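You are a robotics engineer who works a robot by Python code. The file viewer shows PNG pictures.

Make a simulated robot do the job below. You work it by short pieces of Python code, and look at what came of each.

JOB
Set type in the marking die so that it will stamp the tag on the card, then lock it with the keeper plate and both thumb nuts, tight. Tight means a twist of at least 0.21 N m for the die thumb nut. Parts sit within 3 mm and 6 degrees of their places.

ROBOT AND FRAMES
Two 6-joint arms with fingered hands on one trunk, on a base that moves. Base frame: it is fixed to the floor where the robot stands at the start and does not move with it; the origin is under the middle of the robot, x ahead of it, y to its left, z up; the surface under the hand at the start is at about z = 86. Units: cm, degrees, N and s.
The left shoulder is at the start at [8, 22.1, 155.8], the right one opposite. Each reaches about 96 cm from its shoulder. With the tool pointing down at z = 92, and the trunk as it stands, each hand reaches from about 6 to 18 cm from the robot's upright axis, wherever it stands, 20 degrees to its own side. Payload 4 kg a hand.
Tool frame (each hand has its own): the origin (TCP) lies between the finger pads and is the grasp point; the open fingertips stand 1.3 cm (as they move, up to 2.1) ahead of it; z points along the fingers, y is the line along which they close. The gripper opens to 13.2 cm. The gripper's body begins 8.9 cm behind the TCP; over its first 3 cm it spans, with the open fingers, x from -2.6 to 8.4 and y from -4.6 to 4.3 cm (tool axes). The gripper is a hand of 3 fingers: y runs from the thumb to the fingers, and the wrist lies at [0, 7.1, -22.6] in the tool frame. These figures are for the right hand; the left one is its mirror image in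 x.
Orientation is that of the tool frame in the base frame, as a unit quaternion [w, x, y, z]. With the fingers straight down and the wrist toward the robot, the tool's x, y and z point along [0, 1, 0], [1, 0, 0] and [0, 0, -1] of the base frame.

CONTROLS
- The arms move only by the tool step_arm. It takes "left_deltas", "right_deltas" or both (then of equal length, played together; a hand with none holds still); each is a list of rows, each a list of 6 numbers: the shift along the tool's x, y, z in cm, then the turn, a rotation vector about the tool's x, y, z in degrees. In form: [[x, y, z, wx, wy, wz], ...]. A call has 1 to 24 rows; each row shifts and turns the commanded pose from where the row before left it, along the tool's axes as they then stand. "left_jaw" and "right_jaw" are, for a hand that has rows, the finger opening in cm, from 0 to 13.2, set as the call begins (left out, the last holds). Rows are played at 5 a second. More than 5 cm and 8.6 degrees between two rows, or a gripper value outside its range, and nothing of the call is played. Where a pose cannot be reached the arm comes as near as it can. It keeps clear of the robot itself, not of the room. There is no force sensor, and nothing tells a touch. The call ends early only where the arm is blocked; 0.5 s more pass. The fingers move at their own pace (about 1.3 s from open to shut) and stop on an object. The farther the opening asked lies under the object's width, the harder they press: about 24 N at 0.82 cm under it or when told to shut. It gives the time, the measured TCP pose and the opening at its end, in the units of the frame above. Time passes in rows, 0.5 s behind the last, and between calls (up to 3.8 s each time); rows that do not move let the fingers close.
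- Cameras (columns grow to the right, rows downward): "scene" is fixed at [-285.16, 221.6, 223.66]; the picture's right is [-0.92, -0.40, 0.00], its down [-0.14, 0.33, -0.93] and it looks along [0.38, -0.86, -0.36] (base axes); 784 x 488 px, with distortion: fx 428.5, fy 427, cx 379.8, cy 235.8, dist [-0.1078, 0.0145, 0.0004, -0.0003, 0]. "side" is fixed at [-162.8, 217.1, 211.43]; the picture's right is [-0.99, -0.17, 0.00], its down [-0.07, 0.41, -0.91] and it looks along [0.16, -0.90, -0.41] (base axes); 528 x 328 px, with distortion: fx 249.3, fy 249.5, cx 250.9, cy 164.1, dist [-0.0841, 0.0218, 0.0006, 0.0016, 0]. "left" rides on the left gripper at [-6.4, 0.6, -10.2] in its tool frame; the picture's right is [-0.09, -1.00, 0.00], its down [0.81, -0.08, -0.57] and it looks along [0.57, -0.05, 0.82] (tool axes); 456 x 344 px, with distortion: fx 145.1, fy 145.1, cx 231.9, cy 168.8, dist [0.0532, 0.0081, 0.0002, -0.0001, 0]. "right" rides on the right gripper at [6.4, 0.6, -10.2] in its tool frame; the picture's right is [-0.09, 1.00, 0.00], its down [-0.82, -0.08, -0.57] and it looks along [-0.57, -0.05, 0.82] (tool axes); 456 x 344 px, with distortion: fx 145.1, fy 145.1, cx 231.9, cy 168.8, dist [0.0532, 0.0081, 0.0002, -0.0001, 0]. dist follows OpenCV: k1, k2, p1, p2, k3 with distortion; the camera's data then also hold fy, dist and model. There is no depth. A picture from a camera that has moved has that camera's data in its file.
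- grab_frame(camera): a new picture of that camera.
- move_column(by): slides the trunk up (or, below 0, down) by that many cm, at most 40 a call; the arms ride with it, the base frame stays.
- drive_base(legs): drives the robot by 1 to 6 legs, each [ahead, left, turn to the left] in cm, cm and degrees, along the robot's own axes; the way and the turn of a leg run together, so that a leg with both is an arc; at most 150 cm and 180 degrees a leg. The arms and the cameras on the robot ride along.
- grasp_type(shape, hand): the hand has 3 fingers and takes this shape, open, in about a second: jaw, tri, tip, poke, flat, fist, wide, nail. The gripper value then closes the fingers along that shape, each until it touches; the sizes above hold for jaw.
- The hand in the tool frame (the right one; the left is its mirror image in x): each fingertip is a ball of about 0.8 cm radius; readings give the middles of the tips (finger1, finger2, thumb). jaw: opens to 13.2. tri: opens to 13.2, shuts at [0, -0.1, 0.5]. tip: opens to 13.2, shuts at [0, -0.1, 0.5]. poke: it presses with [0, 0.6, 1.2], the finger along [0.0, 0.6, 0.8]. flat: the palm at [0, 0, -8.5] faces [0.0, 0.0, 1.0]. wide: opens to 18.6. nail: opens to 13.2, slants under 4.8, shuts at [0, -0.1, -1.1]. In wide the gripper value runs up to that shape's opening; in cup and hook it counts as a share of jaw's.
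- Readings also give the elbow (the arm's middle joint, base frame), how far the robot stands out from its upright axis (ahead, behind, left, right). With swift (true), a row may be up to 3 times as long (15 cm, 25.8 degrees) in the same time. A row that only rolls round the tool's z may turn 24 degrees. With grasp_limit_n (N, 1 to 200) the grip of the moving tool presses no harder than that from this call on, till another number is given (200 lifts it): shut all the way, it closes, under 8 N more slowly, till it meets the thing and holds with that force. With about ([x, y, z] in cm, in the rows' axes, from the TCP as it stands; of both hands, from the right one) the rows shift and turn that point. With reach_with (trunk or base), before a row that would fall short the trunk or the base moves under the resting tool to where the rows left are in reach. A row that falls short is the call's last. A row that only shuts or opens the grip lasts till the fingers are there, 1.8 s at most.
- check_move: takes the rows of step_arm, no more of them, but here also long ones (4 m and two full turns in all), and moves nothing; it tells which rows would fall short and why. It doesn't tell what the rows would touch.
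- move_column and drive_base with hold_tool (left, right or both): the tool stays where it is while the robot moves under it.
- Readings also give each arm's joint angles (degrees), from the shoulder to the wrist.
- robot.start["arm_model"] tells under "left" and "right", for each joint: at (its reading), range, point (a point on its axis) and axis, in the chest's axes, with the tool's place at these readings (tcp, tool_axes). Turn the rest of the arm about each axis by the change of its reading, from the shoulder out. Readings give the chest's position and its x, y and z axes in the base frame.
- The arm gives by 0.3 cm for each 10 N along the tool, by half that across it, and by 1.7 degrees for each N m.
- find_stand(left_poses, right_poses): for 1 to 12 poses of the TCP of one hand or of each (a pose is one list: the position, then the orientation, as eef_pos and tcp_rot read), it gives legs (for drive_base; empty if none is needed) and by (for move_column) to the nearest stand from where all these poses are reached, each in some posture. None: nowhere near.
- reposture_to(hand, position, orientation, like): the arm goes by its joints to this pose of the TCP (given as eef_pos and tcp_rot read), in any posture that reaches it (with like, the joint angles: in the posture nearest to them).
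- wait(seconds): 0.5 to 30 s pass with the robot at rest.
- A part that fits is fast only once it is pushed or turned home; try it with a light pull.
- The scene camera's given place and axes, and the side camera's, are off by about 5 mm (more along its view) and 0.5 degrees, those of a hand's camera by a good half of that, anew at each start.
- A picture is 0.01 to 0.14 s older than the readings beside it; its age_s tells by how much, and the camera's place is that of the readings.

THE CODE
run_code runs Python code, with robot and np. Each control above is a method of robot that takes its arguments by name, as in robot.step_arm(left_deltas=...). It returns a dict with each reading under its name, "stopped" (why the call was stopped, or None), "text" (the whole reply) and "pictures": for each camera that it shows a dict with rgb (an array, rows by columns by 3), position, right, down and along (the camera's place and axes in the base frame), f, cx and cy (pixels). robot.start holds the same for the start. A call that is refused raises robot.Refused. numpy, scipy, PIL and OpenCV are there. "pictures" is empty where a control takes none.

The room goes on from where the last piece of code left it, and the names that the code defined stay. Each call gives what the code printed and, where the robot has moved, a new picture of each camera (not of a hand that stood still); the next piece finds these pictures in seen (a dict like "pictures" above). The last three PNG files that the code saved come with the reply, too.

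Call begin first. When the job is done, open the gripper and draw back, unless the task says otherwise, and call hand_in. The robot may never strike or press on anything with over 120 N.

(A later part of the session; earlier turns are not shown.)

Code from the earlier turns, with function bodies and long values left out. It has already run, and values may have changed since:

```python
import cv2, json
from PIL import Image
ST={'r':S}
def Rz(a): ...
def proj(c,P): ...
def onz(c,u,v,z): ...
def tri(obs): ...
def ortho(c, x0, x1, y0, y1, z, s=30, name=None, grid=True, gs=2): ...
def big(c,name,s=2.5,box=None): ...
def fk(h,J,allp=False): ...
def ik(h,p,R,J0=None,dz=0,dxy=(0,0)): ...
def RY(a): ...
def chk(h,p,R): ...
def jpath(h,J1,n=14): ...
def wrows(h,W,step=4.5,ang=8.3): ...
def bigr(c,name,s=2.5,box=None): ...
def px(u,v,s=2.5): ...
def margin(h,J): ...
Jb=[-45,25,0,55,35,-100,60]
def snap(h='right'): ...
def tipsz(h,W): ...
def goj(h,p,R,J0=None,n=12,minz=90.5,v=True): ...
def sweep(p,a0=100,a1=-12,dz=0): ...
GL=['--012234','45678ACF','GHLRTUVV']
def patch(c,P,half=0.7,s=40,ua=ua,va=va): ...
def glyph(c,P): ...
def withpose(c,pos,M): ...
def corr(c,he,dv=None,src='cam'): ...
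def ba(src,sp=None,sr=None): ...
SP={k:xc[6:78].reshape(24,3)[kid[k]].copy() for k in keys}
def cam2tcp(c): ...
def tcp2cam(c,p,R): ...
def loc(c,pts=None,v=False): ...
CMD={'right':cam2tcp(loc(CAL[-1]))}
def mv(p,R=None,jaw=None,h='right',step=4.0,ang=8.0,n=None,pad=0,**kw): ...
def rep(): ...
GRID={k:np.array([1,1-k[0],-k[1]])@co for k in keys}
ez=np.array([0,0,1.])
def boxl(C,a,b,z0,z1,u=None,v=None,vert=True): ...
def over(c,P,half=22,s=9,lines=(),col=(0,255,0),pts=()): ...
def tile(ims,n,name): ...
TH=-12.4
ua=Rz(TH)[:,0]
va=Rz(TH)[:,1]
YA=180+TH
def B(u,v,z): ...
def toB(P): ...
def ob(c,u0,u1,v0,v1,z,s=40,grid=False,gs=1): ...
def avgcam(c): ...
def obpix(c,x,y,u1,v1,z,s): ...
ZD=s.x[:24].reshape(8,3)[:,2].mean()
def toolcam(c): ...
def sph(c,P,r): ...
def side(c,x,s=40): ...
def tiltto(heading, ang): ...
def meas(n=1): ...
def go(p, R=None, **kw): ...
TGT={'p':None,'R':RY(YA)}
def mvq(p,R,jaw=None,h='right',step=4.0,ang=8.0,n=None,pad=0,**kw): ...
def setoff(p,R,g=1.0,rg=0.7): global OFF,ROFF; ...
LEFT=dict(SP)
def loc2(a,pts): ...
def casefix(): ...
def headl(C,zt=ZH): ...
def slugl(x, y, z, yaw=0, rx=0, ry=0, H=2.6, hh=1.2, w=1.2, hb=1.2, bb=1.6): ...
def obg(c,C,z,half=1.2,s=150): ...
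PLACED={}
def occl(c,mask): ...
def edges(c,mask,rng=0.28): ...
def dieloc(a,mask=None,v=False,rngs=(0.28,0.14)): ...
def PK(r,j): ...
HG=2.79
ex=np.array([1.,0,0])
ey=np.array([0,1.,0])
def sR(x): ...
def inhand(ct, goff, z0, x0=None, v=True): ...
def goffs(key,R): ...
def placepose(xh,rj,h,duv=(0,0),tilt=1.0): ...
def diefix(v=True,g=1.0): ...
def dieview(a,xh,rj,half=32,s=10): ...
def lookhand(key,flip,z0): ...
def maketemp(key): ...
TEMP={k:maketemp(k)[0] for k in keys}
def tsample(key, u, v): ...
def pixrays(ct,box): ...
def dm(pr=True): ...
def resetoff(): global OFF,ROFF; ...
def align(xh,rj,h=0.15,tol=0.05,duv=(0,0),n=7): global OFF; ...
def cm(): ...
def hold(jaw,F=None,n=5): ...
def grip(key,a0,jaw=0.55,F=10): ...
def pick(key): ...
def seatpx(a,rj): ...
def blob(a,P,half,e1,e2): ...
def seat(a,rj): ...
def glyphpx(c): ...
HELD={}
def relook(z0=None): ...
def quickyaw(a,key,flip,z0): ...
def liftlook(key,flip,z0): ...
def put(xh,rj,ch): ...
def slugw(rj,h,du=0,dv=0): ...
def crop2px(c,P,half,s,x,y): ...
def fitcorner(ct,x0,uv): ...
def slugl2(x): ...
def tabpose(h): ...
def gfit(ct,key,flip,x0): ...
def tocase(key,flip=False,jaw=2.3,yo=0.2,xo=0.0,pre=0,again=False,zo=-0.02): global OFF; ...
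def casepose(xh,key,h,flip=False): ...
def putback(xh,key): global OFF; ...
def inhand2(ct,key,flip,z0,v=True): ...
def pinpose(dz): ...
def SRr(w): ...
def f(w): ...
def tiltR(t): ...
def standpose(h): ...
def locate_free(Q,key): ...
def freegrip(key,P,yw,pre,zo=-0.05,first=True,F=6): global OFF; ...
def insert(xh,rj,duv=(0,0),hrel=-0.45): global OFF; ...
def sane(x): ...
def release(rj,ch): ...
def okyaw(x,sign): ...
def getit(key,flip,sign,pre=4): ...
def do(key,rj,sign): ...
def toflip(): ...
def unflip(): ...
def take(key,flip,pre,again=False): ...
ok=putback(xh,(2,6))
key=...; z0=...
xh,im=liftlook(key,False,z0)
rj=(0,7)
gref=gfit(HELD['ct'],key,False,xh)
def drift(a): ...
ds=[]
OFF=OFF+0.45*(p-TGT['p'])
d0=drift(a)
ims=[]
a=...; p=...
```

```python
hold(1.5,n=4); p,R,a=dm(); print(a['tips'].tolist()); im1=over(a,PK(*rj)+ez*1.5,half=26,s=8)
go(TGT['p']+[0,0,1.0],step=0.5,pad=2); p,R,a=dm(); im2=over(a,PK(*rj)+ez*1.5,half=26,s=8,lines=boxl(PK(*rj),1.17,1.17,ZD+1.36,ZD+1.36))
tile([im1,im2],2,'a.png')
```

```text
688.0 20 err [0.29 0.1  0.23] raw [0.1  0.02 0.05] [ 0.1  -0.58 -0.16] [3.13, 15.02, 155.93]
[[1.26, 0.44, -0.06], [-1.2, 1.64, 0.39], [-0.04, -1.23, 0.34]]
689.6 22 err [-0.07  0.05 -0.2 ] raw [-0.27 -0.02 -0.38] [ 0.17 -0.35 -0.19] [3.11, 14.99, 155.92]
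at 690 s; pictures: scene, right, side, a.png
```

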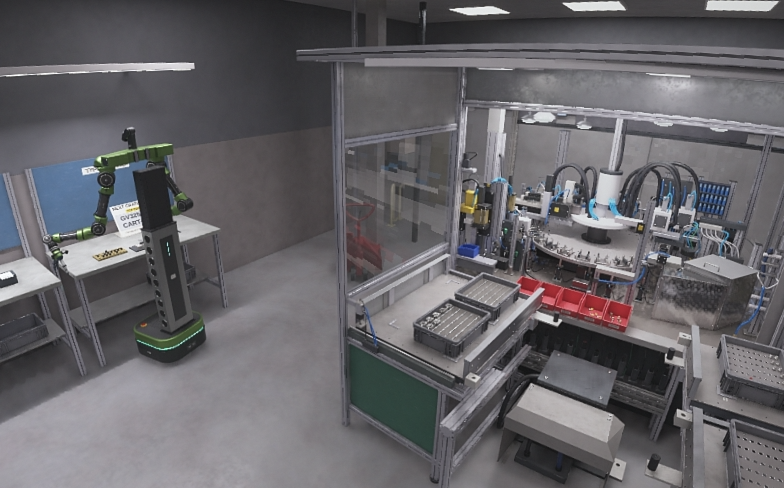

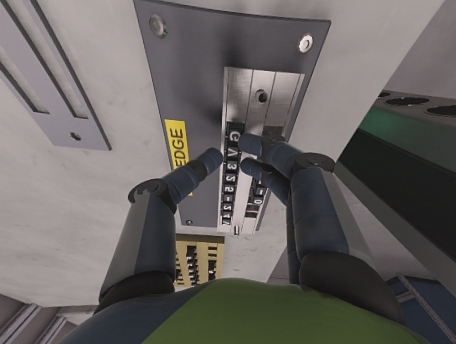

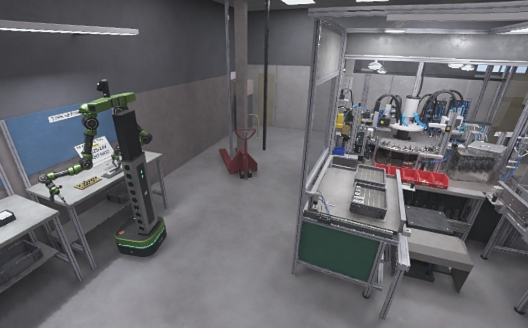

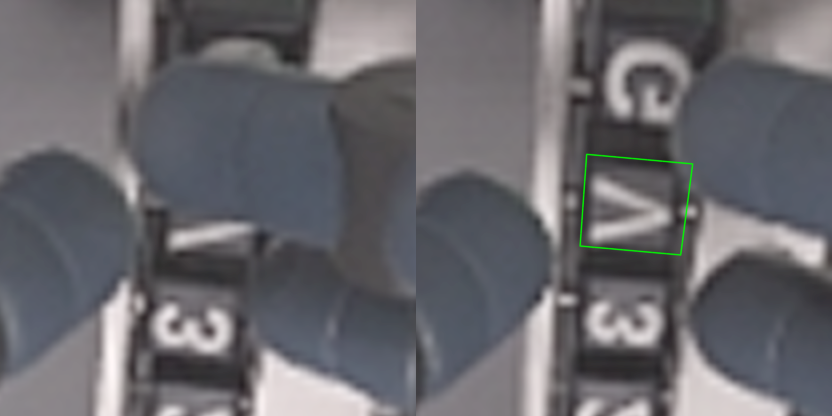

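```python
PLACED[(0,7)]='V'; go(TGT['p']+[0,0,2.5],step=1.2)
ok,ims=do((2,3),(1,6),1)
def doflip(key,rj,sign):
    ch=GL[key[0]][key[1]]; print('==',ch,key,'->',rj)
    toflip(); x,z0,ims=getit(key,True,sign)
    if not okyaw(x,sign): print('wrong turn'); return False,ims
    p0=TGT['p'].copy(); J=None
    for dz in (1.2,3.0):
        J,e=ik('right',p0+[0,0,dz],TGT['R'],J)
        if e>0.05: print('lift not in reach',J); return False,ims
    go(p0+[0,0,1.2],step=0.5); go(p0+[0,0,3.1],step=1.5)
    HELD.update(key=key,flip=True,z0=z0); unflip(); xh=relook(); HELD['x']=xh; im=over(HELD['ct'],[0,0,1],half=26,s=7,lines=slugl2(xh))
    ok,i2=put(xh,rj,ch)
    if ok and (HELD['seat'] is None or np.abs(HELD['seat']).max()>0.25): ok=False
    return ok,[im]+i2
if ok: ok,i2=doflip((1,5),(1,7),1); ims+=i2
tile(ims,3,'a.png')
```

```text
== R (2, 3) -> (1, 6)
  at type 3 7 [ 0.04  0.02 -0.  ] glyph [0.   0.33]
  before [0.04 0.28 4.62] grip [[1.26, 0.77, 0.49], [-1.21, 1.19, 0.54], [0.0, -1.08, 0.42]] [-0.06  0.13 -0.05  9.73]
  glyph only [-0.03  0.11 11.  ] | in hand [-0.03  0.11 -0.06 10.19 -2.48 -2.06] foot [-0.13  0.23  2.73] n 1 4
odd hold
at 705 s; pictures: scene, right, side, a.png
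```

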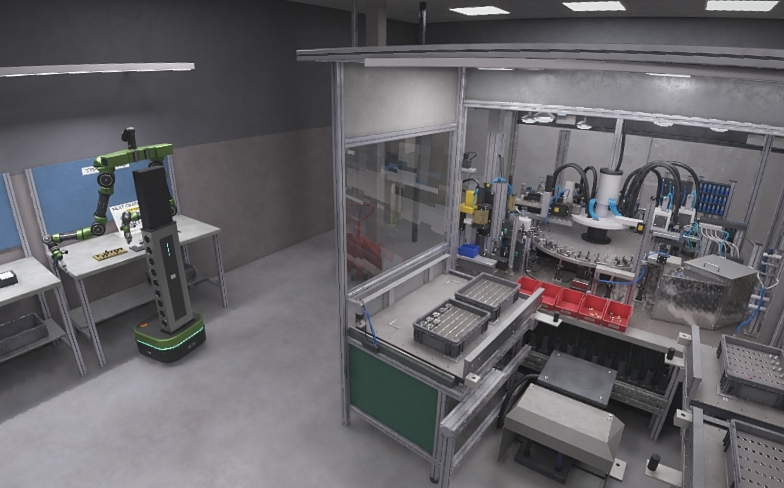

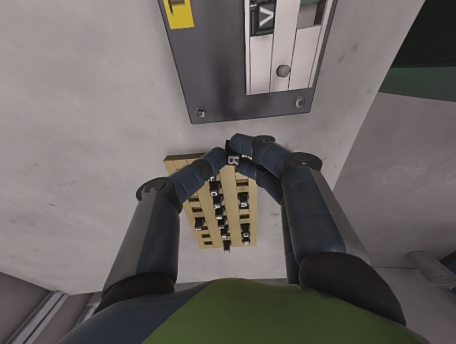

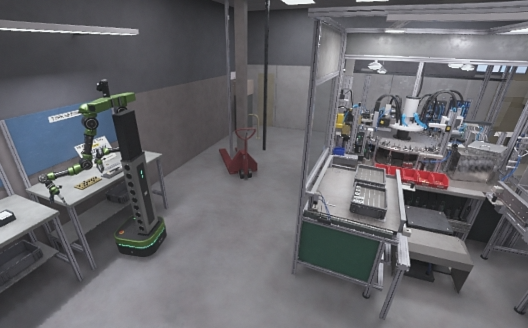

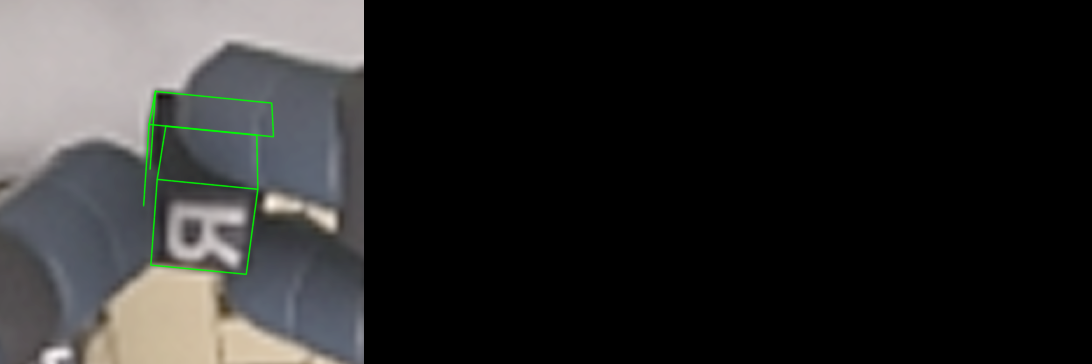

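```python
print(PLACED,sorted(LEFT),HELD['key'],ST['r']['clock'])
x_prev=HELD['x'].copy(); xh=relook(); im=over(HELD['ct'],[0,0,1],half=26,s=7,lines=slugl2(xh)); print(xh-x_prev)
def sane(x): return x is not None and abs(x[0])<0.2 and 0<x[1]<0.5 and abs(x[3])<17 and abs(x[4])<7 and abs(x[5])<5 and HELD['nb']>=1 and HELD['nl']>=2
ims=[]
if np.abs(xh-x_prev)[:2].max()<0.08 and abs(xh[3]-x_prev[3])<2.5:
    ok,ims=put(xh,(1,6),'R'); print(ok)
tile([im]+ims,4,'a.png')
```

```text
{(0, 8): 'G', (0, 0): 'V', (0, 1): '4', (0, 2): '2', (1, 4): '-', (0, 3): '-', (0, 4): '5', (0, 5): '2', (0, 6): '3', (1, 5): 'T', (1, 3): '0', (0, 7): 'V'} [(0, 3), (1, 0), (1, 2), (1, 3), (1, 4), (1, 5), (1, 6), (1, 7), (2, 1), (2, 2), (2, 5)] (2, 3) 705.0
  glyph only [-0.03  0.11 11.17] | in hand [-0.03  0.11 -0.06 10.82 -1.77 -2.02] foot [-0.13  0.2   2.73] n 1 4
[-0.   -0.    0.    0.63  0.72  0.04]
  drift [ 0.02 -0.01 -0.37]
  aligned 3 [ 0.04  0.   -0.05]
  h -0.2 err [ 0.01 -0.05  0.03] slip [0.01 0.   0.27] [[1.26, 0.77, 0.49], [-1.13, 1.08, 0.54]]
  h -0.45 err [-0.05 -0.04  0.04] slip [0.   0.02 0.31] [[1.26, 0.77, 0.49], [-1.13, 1.08, 0.54]]
  open [ 1.57  1.62 -1.69]
  seated glyph [0.05 0.01]
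True
at 718 s; pictures: scene, right, side, a.png
```

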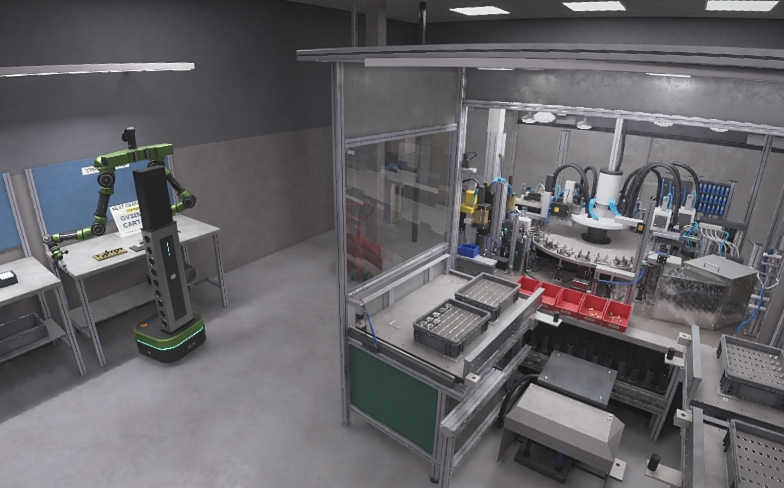

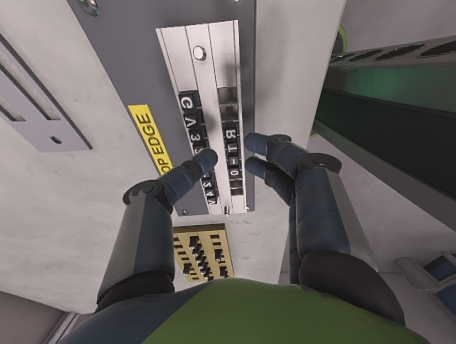

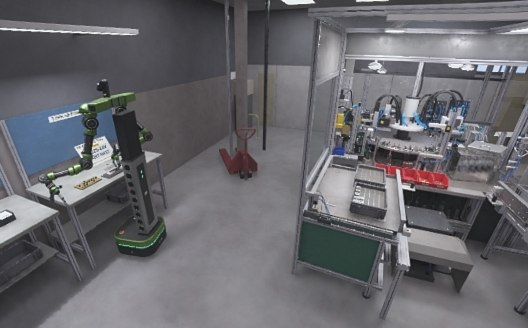

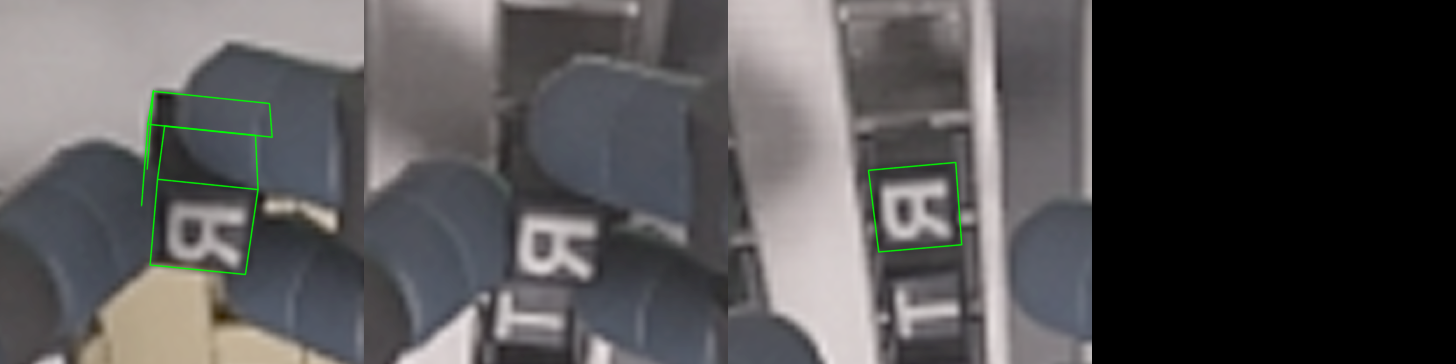

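```python
ok,ims=doflip((1,5),(1,7),1); print(ok); tile(ims,4,'a.png')
```

```text
== A (1, 5) -> (1, 7)
  at type 2 4 [ 0.    0.   -0.06] glyph [-0.05  0.23]
  before [-0.03  0.24  3.83] grip [[1.18, 1.32, 0.5], [-1.16, 0.62, 0.45], [0.0, -1.04, 0.45]] [ 0.07  0.3  -0.11 -5.05]
  regrip; free yaw 0.6362109396863341
  at type 5 5 [-0.03 -0.04 -0.  ] glyph [-0.03  0.23]
  before [-0.01  0.24  4.14] grip [[1.21, 0.65, 0.36], [-1.24, 1.24, 0.56], [-0.08, -0.86, 0.32]] [-0.22  0.35 -0.07 11.84]
  glyph only [-0.19  0.3  16.55] | in hand [-0.19  0.3  -0.07 16.85  0.55 -0.75] foot [-0.23  0.28  2.72] n 0 0
odd hold
False
at 756 s; pictures: scene, right, side, a.png
```

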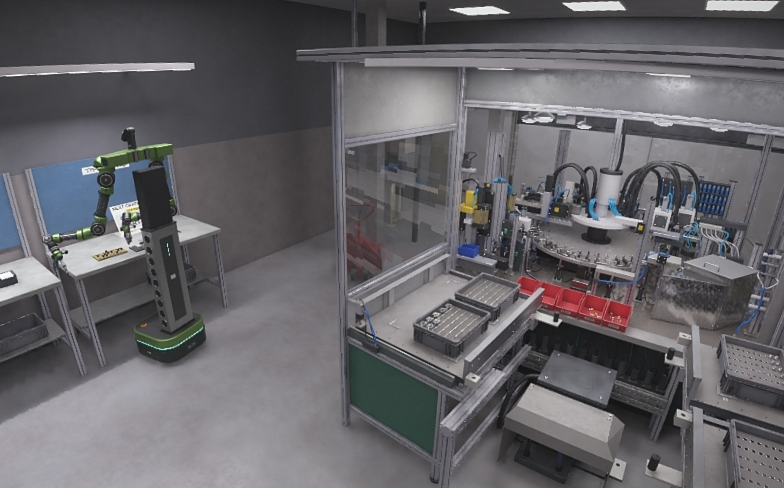

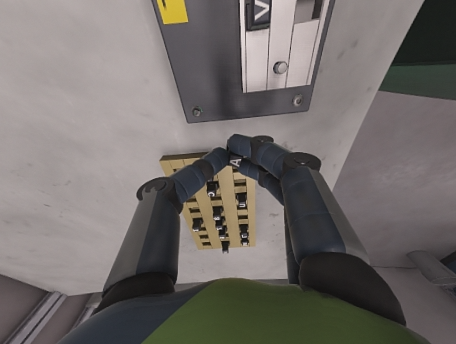

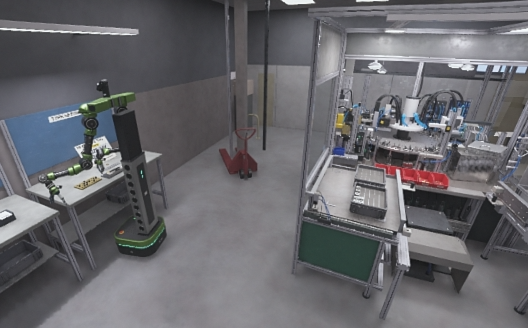

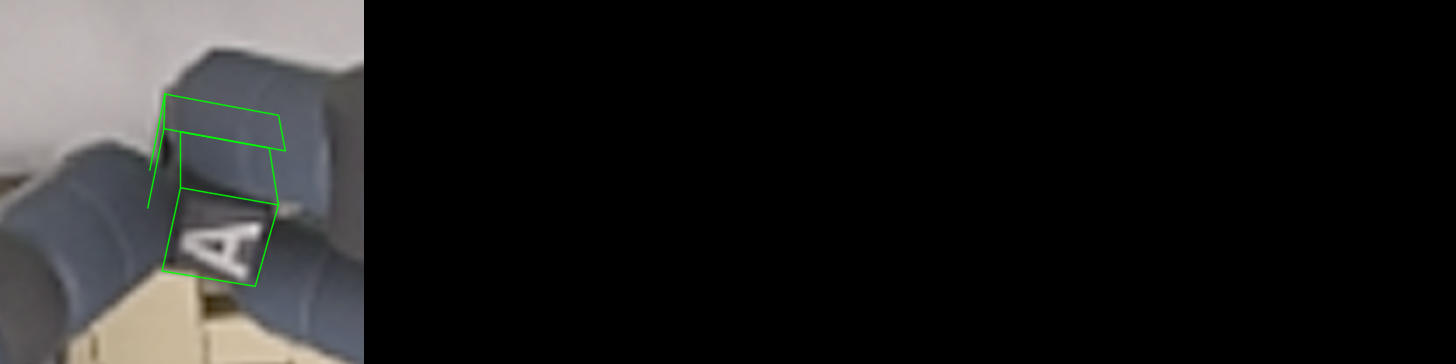

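```python
def park(xh,spot=(44,14)):
    x=xh.copy(); Rh=RY(YA)@sR(x).T; foot=x[:3]+sR(x)@[0,0,HG]
    tp=lambda h:(B(spot[0],spot[1],88.76-HG+h)-Rh@foot,Rh)
    resetoff(); go(*tp(5.2)); go(*tp(0.9),n=5); p,R,a=meas(); g0=glyphpx(a)
    for h in (0.35,0.15,0.0,-0.12,-0.25,-0.4):
        go(*tp(h),n=1,pad=2); p,R,a=meas(); e=toB(p-TGT['p']); dg=glyphpx(a)-g0; print('  ',h,round(h+e[2],2),dg[:2])
        if h+e[2]<-0.08 or (np.linalg.norm(dg)>0.05 and h+e[2]<0.15) or e[2]>0.15: break
    hold(1.4,n=3); hold(2.3,n=3); go(TGT['p']+[0,0,3],step=1); resetoff()
    return B(spot[0],spot[1],88.76)
def turned(key):
    TEMP[key]=TEMP[key][::-1,::-1].copy(); d=(SP[key]-GRID[key])*[1,1,0]; SP[key]=SP[key]-2*d
def fromtable(key,Q,sign):
    P,yw,a=locate_free(Q,key); d=(SP[key]-GRID[key])*[1,1,0]; P=P-d; P[2]=88.76
    x,z0,a1=freegrip(key,P,yw,4*sign)
    for k in range(3):
        if okyaw(x,sign) and abs(x[0])<0.13: break
        hold(2.3,n=4); p,R,a=meas(); g=quickyaw(a,key,False,z0); P=p+R@np.r_[g[:2],0]; P[2]=88.76
        Rw=R@Rz(g[3]); yw=np.degrees(np.arctan2((RY(YA).T@Rw)[1,0],(RY(YA).T@Rw)[0,0])); print('  regrip',toB(P),yw)
        x,z0,a1=freegrip(key,P,yw,4*sign,first=False)
    return x,z0,[over(toolcam(a1),[0,0,1],half=26,s=7)]
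key=(1,5); Q=park(HELD['x']); turned(key)
x,z0,ims=fromtable(key,Q,1)
if okyaw(x,1):
    xh,im=liftlook(key,False,z0); ims.append(im)
    ok,i2=put(xh,(1,7),'A'); print(ok); ims+=i2
tile(ims,4,'a.png')
```

```text
0.35 0.04 [-0.01 -0.  ]
   0.15 -0.15 [-0.05  0.  ]
[43.76 13.88 88.63] [array([-0.6, -0.3]), array([0. , 0.4]), array([ 0.4, -0.2])] [np.float64(2.6302892480895004), np.float64(2.606750562515776), np.float64(2.7804664408757076)]
  before [ 0.08  0.16 -0.06  3.84]
  grip [[1.19, 0.9, 0.51], [-1.29, 1.09, 0.59], [-0.01, -0.95, 0.39]] 0.28 [ 0.02  0.34 -0.07  5.36]
  glyph only [0.03 0.32 6.22] | in hand [ 0.04  0.32 -0.07  8.7   5.07 -0.54] foot [0.01 0.07 2.71] n 5 4
  drift [ 0.02 -0.    0.2 ]
  aligned 2 [-0.02 -0.03 -0.04]
  h -0.2 err [-0.03  0.02  0.  ] slip [-0.01  0.02 -0.3 ] [[1.22, 0.9, 0.49], [-1.21, 1.07, 0.61]]
  h -0.45 err [-0.04 -0.07 -0.1 ] slip [-0.01  0.07 -0.56] [[1.22, 0.9, 0.49], [-1.21, 1.07, 0.61]]
  open [ 1.56  1.69 -1.65]
  seated glyph [-0.06  0.05]
True
at 793 s; pictures: scene, right, side, a.png
```

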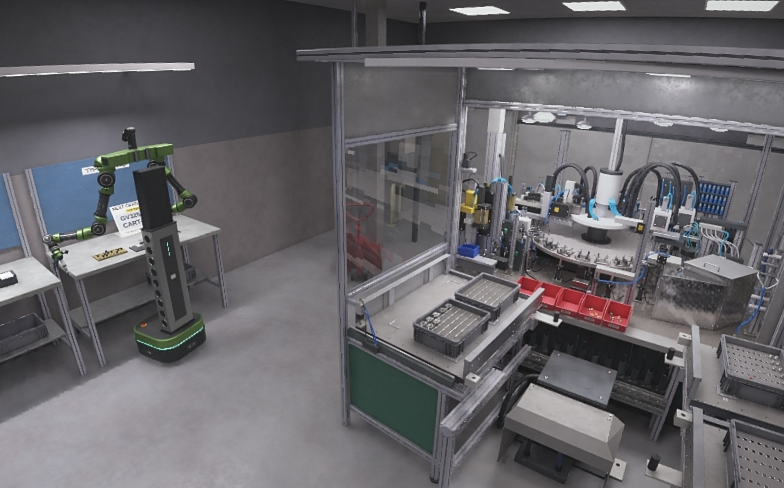

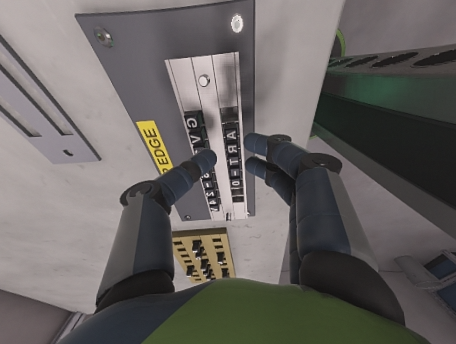

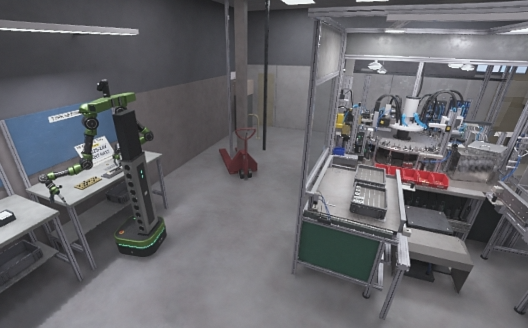

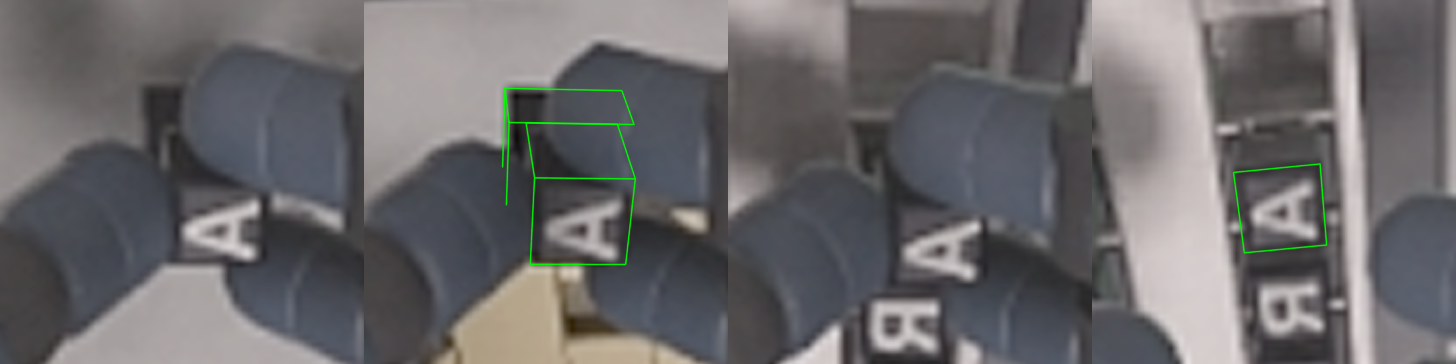

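```python
def okyaw(x,sign): return 2<x[3]*sign<15 and abs(x[0])<0.17
ok,ims=do((1,6),(1,8),1); print(ok); tile(ims,4,'a.png')
for dz in (-2,-3,-4):
    R=RY(TH)@Rz(4); P=GRID[1,0]-0.27*R[:,1]
    print(dz,[ik('right',[P[0],P[1],z],R,Jb,dz) for z in (89.3,92.6)],[sweep(p,130,-12,dz) for p in ([49.5,32,93.3],[50.5,33,93.3])])
```

```text
== C (1, 6) -> (1, 8)
  at type 2 2 [ 0.01 -0.04 -0.03] glyph [-0.12  0.26]
  before [-0.09  0.21  6.92] grip [[1.22, 0.79, 0.44], [-1.25, 1.13, 0.51], [0.01, -1.06, 0.27]] [-0.09  0.14 -0.08 12.95]
  glyph only [-0.11  0.15 16.24] | in hand [-0.1   0.15 -0.08 14.96  0.73 -0.4 ] foot [-0.12  0.12  2.71] n 2 4
  drift! 1.95 [ 0.05 -0.05  0.   -4.52  0.    0.  ]
NOT IN
False
-2 [(array([-46.,  49.,   0.,  12.,  35., -83.,  51.]), 0.32), (array([-46.,  40.,   0.,  35.,  35., -95.,  59.]), 0.0)] [[(52, -93, 0.0), (41, -100, 0.0), (28, -104, 0.0), (12, -102, 0.28), (12, -104, 0.64), (12, -103, 0.46), (2, -94, 0.0), (2, -88, 1.14)], [(46, -91, 0.0), (32, -97, 0.0), (12, -97, 0.39), (12, -101, 1.24), (12, -103, 1.6), (12, -102, 1.43), (12, -99, 0.74), (2, -87, 0.18)]]
-3 [(array([-46.,  46.,   0.,  20.,  35., -88.,  54.]), 0.0), (array([-46.,  39.,   0.,  39.,  35., -98.,  61.]), 0.0)] [[(54, -94, 0.0), (44, -102, 0.0), (33, -107, 0.0), (20, -107, 0.0), (12, -105, 0.23), (12, -104, 0.05), (2, -95, 0.42), (2, -89, 1.56)], [(48, -92, 0.0), (37, -99, 0.0), (16, -99, 0.0), (12, -103, 0.84), (12, -105, 1.19), (12, -104, 1.02), (12, -100, 0.33), (2, -88, 0.6)]]
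-4 [(array([-46.,  42.,   0.,  29.,  35., -92.,  57.]), 0.0), (array([ -46.,   38.,    0.,   43.,   35., -100.,   62.]), 0.0)] [[(56, -96, 0.0), (47, -104, 0.0), (37, -110, 0.0), (28, -112, 0.0), (21, -111, 0.0), (25, -112, 0.0), (34, -111, 0.0), (44, -107, 0.0)], [(51, -94, 0.0), (40, -102, 0.0), (26, -105, 0.0), (12, -104, 0.44), (12, -106, 0.8), (12, -105, 0.62), (6, -98, 0.0), (2, -89, 1.01)]]
at 809 s; pictures: scene, right, side, a.png
```

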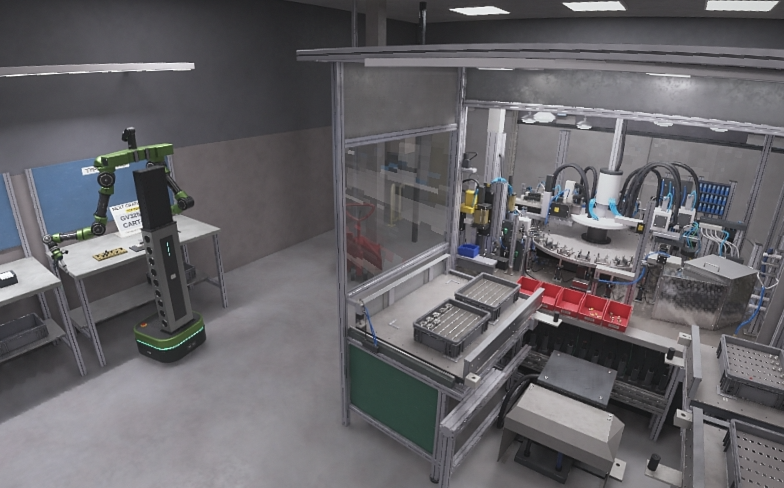

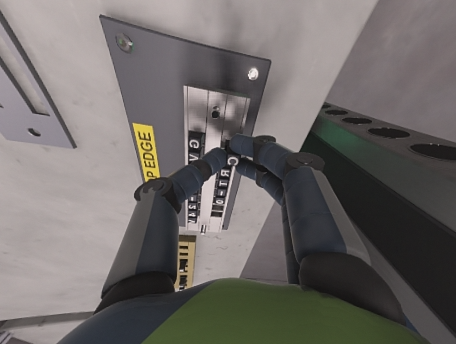

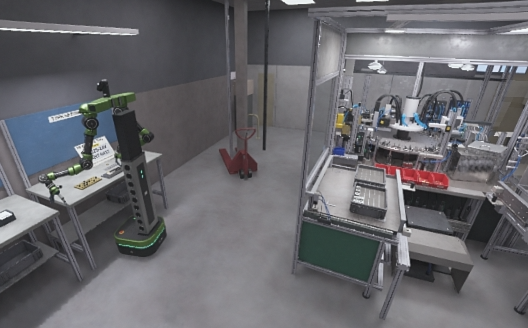

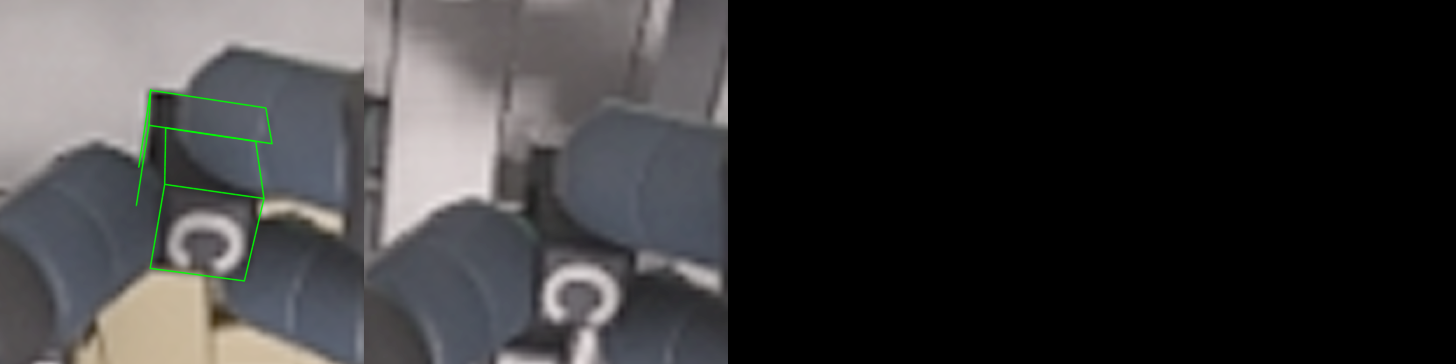

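```python
c_d=toolcam(snap()); xh=relook(); ct=HELD['ct']
def topview(ct,x,s=220,half=0.95):
    im,X,uv=patch(ct,np.array([x[0],x[1],x[2]+0.12]),half,s,ex,ey); im=im.astype(float); im=np.clip((im-25)/110,0,1)**0.8*255; im=np.ascontiguousarray(im.astype(np.uint8))
    return im
def sq(im,yaw,s=220,half=0.95):
    im=im.copy(); P=np.array([[.585,.585],[.585,-.585],[-.585,-.585],[-.585,.585]])@Rz(yaw)[:2,:2].T
    cv2.polylines(im,[np.round(np.c_[(half-P[:,1])*s,(half-P[:,0])*s]).astype(np.int32)],True,(0,255,0),1,cv2.LINE_AA); return im
t1=topview(ct,xh); t2=topview(c_d,xh)
tile([t1,sq(t1,xh[3]),sq(t1,10),t2,sq(t2,xh[3]),sq(t2,10)],3,'a.png')
```

```text
glyph only [-0.03  0.12 14.79] | in hand [-0.02  0.12 -0.08 14.72 -0.23 -1.03] foot [-0.07  0.14  2.71] n 2 4
at 812 s; pictures: scene, right, side, a.png
```

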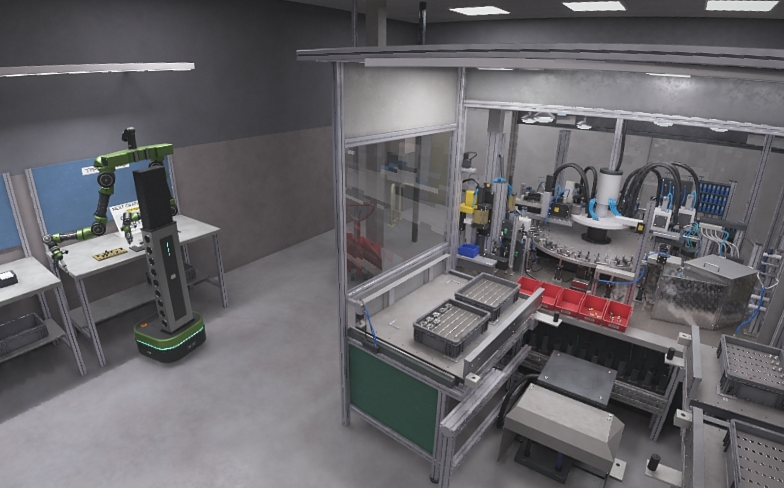

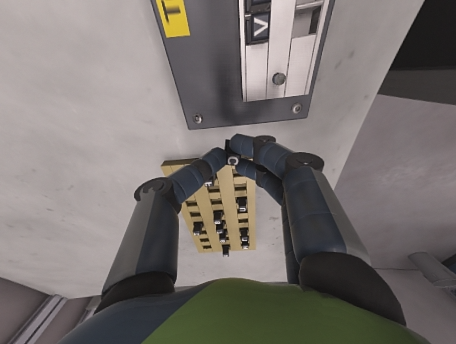

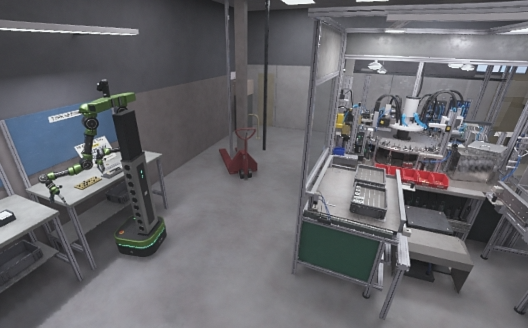

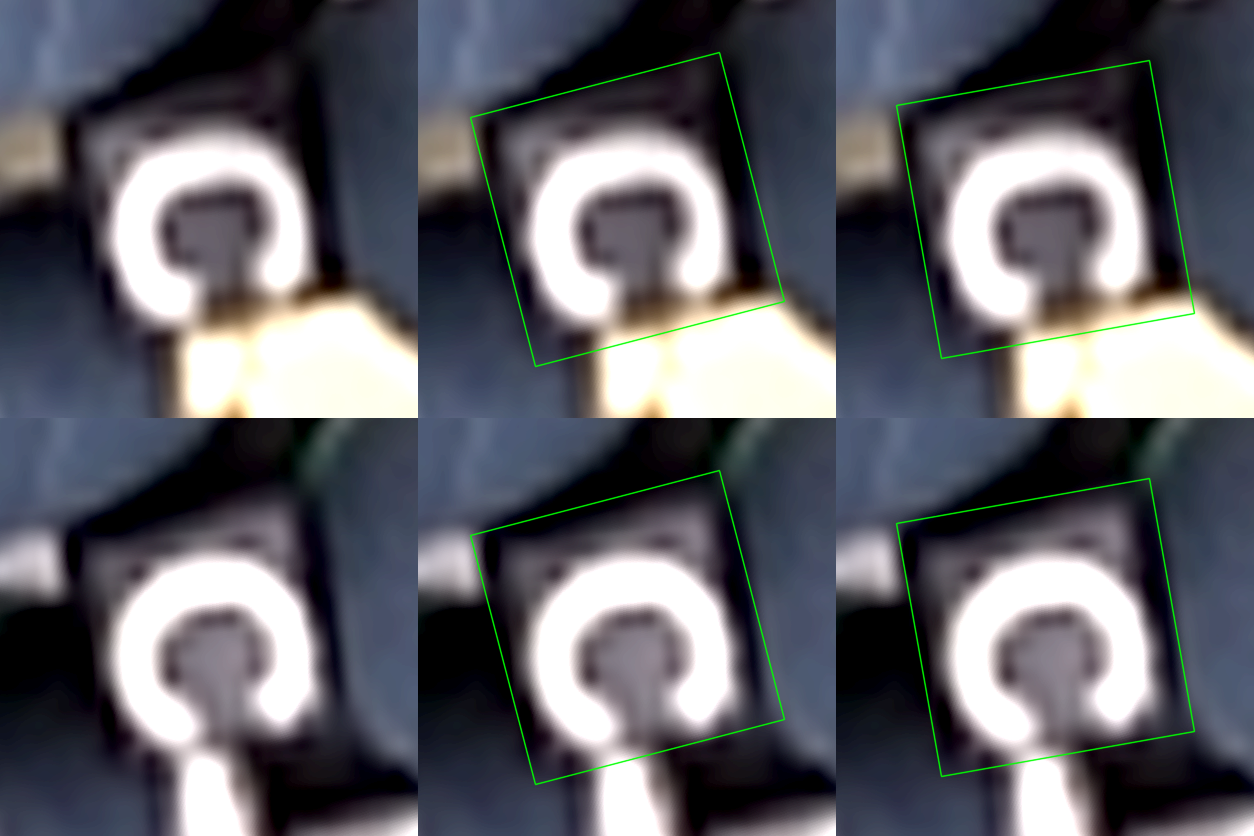

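```python
import inspect
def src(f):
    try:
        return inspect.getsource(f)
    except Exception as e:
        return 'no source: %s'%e
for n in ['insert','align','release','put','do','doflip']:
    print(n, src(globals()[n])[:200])
print(xh, HELD.keys())
print(CMD, TGT if 'TGT' in globals() else None, OFF)
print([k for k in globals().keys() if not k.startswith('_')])
```

```text
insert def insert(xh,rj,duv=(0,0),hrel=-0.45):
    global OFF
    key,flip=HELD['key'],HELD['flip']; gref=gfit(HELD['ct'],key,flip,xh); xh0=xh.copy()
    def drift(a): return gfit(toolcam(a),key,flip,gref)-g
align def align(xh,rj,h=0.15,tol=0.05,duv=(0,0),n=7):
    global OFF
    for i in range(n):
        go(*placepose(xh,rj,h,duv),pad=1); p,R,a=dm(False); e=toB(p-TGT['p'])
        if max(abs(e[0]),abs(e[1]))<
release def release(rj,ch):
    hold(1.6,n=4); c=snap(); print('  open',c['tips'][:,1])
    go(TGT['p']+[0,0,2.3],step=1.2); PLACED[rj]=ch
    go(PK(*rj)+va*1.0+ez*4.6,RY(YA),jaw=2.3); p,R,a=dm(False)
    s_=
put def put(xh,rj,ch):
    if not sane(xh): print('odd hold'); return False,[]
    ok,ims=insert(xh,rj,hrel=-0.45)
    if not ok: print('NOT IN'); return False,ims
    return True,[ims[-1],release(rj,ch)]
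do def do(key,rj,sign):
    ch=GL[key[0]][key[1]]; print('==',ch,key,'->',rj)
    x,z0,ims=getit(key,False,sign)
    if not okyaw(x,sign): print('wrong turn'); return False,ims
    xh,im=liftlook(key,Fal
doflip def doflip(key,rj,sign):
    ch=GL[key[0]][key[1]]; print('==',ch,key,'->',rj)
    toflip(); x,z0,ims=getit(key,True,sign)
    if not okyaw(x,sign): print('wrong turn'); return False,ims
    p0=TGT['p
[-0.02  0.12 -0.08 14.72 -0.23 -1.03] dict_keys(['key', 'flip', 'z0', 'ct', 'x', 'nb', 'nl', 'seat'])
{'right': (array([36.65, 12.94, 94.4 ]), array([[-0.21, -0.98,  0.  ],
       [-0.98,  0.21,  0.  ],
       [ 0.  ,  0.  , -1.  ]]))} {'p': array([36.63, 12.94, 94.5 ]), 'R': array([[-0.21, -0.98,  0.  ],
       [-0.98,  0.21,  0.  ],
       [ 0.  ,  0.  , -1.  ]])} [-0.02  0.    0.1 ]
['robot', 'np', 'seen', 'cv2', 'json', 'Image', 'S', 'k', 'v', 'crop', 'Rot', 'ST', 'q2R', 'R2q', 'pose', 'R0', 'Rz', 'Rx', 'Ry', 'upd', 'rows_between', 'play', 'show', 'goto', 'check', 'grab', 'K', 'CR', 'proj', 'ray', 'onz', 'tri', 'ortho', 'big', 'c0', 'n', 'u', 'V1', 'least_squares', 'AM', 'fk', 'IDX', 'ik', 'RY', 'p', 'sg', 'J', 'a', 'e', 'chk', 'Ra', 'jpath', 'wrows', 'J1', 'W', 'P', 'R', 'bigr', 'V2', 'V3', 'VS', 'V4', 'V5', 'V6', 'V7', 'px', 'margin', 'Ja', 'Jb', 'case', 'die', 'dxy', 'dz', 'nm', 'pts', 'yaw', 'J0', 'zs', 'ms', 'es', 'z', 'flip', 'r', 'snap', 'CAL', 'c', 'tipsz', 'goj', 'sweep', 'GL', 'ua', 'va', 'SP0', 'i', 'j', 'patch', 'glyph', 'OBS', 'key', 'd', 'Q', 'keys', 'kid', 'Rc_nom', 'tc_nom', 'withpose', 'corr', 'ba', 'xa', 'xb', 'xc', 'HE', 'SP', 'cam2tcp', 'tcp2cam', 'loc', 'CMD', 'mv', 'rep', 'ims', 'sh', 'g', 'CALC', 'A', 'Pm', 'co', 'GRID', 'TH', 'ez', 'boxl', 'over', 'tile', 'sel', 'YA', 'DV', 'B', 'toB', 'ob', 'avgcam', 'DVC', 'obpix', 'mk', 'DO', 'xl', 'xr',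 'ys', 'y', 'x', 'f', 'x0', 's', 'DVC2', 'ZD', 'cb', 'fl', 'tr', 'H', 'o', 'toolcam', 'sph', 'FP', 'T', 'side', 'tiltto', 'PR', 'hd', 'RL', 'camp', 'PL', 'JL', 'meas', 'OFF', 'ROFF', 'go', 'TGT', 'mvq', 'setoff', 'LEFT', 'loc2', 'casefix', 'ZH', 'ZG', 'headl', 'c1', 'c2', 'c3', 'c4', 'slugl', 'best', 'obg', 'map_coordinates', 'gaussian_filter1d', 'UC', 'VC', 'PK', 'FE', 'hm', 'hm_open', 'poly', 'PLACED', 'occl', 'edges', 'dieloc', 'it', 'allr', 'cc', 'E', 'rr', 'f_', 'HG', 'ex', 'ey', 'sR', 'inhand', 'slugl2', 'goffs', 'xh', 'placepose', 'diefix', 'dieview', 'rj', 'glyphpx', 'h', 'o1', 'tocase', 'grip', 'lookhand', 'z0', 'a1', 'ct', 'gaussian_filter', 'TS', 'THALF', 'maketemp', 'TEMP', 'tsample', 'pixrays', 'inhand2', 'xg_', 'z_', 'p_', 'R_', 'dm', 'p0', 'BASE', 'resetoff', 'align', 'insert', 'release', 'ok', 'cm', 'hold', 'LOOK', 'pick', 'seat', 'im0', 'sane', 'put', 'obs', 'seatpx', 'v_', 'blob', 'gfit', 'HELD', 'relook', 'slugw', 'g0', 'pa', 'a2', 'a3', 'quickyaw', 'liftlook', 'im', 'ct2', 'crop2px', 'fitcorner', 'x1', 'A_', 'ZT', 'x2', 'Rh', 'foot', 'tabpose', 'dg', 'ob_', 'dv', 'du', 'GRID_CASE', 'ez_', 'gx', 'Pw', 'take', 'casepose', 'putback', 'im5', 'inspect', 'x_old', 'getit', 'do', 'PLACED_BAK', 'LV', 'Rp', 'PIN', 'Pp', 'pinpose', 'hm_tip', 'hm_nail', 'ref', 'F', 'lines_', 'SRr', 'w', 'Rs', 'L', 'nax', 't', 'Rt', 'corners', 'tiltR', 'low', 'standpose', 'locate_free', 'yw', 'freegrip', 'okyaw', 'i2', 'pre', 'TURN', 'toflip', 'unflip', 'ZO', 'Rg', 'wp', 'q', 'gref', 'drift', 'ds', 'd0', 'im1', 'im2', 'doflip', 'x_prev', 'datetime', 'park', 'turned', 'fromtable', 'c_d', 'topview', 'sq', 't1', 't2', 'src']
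at 812 s; pictures: none, as the robot has not moved
```

```python
def insert2(xh,rj,duv=(0,0),hrel=-0.45,yawtol=12):
    global OFF
    key,flip=HELD['key'],HELD['flip']; gref=gfit(HELD['ct'],key,flip,xh); xh0=xh.copy()
    def drift(a): return gfit(toolcam(a),key,flip,gref)-gref
    def bad(d): return not (np.linalg.norm(d[:2])<0.1 and abs(d[3])<yawtol)
    def pic(a,box=False): return over(a,PK(*rj)+ez*.6,half=26,s=7,lines=boxl(PK(*rj),1.76,1.38,ZD,ZD) if box else ())
    side=0.15*(((rj[0],rj[1]+1) in PLACED)-((rj[0],rj[1]-1) in PLACED)); away=(duv[0],duv[1]+side)
    resetoff(); go(*placepose(xh,rj,2.5,away)); ds=[]
    for h,n,dd in ((1.95,6,away),(1.85,2,away),(0.7,3,away)):
        go(*placepose(xh,rj,h,dd),n=n); p,R,a=dm(False); e=p-TGT['p']; OFF=OFF+0.45*e; ds.append(drift(a))
        if bad(ds[-1]): print('  drift!',h,ds[-1]); return False,[pic(a)]
    d=np.mean(ds,0); print('  drift',d[[0,1,3]]); d[3]=0
    if np.linalg.norm(d[:2])>0.045: xh=xh0+d
    a=align(xh,rj,0.22,duv=duv); d0=drift(a); ims=[pic(a,True)]; ok=True
    if bad(d0): print('  drift!',d0); return False,ims
    for h in (-0.2,hrel):
        go(*placepose(xh,rj,h,duv),n=2,pad=1); p,R,a=dm(False); e=toB(p-TGT['p']); dg=drift(a)-d0
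        print('  h',h,'err',e,'slip',dg[[0,1,3]],a['tips'][:2].tolist()); ims.append(pic(a))
        if not np.linalg.norm(dg[:2])<0.09 or e[2]>(0.19 if h>-0.3 else 0.3): ok=False; break
    HELD['x']=xh
    return ok,ims
ct=toolcam(snap())
xa=xh.copy(); xa[3]=12.5
Image.fromarray(np.hstack([over(ct,[0,0,1],half=26,s=9),over(ct,[0,0,1],half=26,s=9,lines=slugl2(xa))])).save('a.png')
```

```text
at 812 s; pictures: a.png
```

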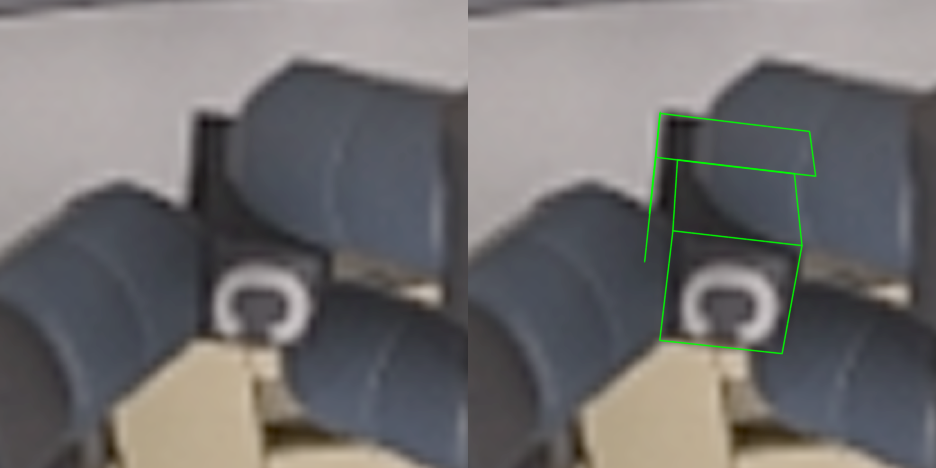

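```python
ok,ims=insert2(xa,(1,8))
print(ok)
Image.fromarray(np.hstack(ims)).save('a.png')
```

```text
drift [ 0.01  0.06 -5.44]
  aligned 3 [-0.03 -0.01 -0.03]
  h -0.2 err [ 0.01 -0.02  0.15] slip [-0.03  0.07  0.12] [[1.22, 0.79, 0.44], [-1.2, 0.96, 0.5]]
  h -0.45 err [-0.08  0.04  0.23] slip [  0.41  -0.3  -47.08] [[1.22, 0.79, 0.44], [-1.2, 0.96, 0.5]]
False
at 820 s; pictures: scene, right, side, a.png
```

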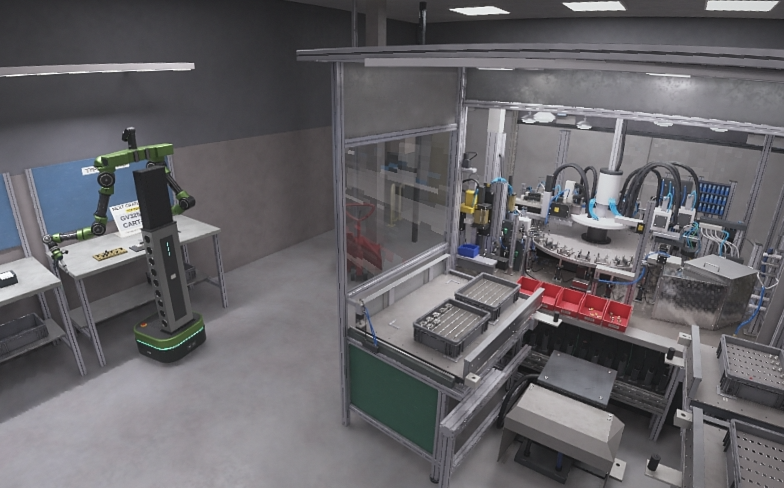

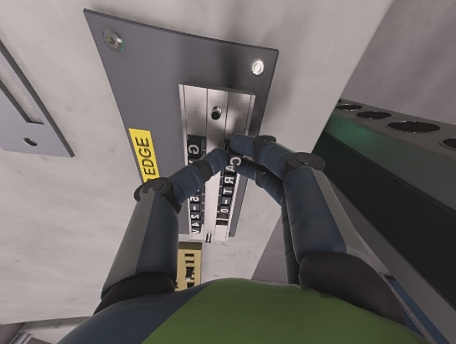

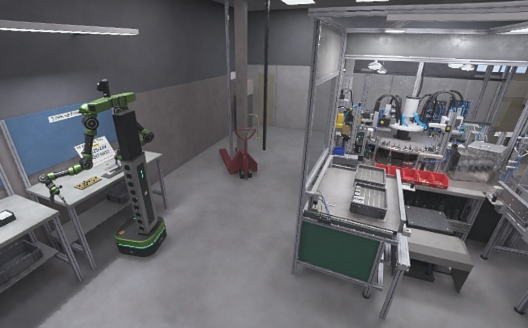

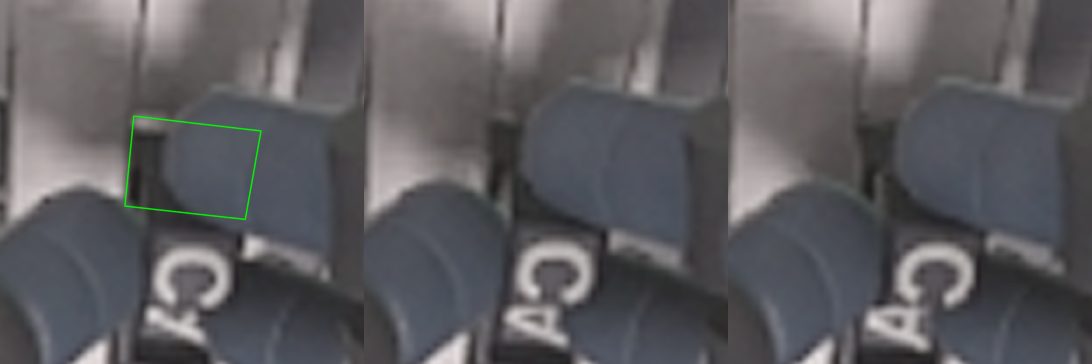

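```python
p,R,a=dm(False); print(toB(p-TGT['p']), glyphpx(a), glyphpx(tcp2cam(HELD['ct'],p,R)) if False else '')
c2=toolcam(a)
Image.fromarray(np.hstack([over(ct,[0,0,1],half=26,s=9,lines=slugl2(xa)),over(c2,[0,0,1],half=26,s=9,lines=slugl2(xa))])).save('a.png')
```

```text
[-0.08  0.04  0.23] [-0.09  0.32  0.  ]
at 820 s; pictures: a.png
```

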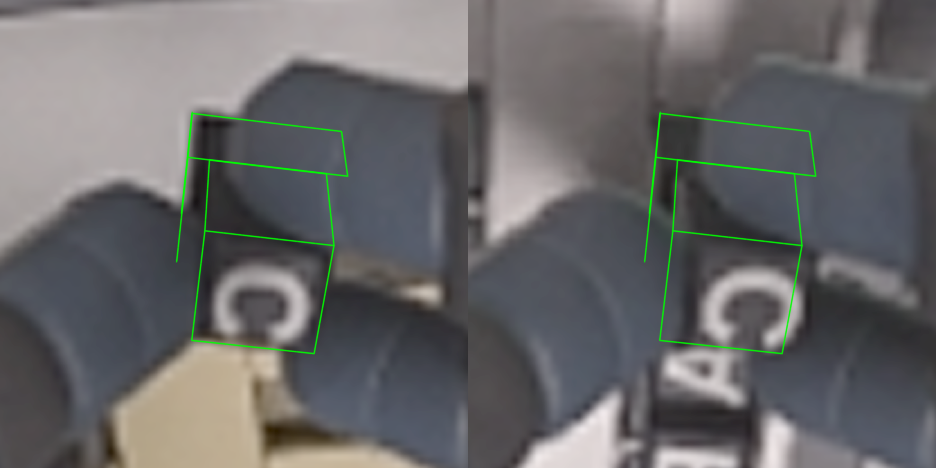

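```python
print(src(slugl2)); print(HG)
def enh(im): 
    return np.clip(255*(im/255.)**0.6,0,255).astype(np.uint8)
i1=over(a,PK(1,8)+ez*.6,half=22,s=12)
i2=over(a,PK(1,8)+ez*.6,half=22,s=12,lines=boxl(PK(1,8),1.76,1.38,ZD,ZD))
Image.fromarray(np.hstack([enh(i1),enh(i2)])).save('a.png')
print(a['tips'], toB(p), toB(PK(1,8)))
for z in (0.0,-0.08,-0.2):
    P=onz(c2,*proj(c2,np.array([-0.09,0.32,0.])),z); print(z,P,toB(p+R@P)-toB(PK(1,8)))
```

```text
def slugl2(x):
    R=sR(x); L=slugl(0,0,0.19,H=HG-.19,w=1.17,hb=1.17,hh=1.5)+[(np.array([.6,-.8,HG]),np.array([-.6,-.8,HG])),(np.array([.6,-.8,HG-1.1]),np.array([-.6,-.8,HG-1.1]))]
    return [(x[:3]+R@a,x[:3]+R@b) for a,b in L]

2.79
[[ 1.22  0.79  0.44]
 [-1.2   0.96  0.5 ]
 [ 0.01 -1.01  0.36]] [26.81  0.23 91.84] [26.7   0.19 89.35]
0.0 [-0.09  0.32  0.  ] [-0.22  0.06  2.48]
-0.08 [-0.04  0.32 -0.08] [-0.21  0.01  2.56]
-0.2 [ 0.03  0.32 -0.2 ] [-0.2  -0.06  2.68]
at 820 s; pictures: a.png
```

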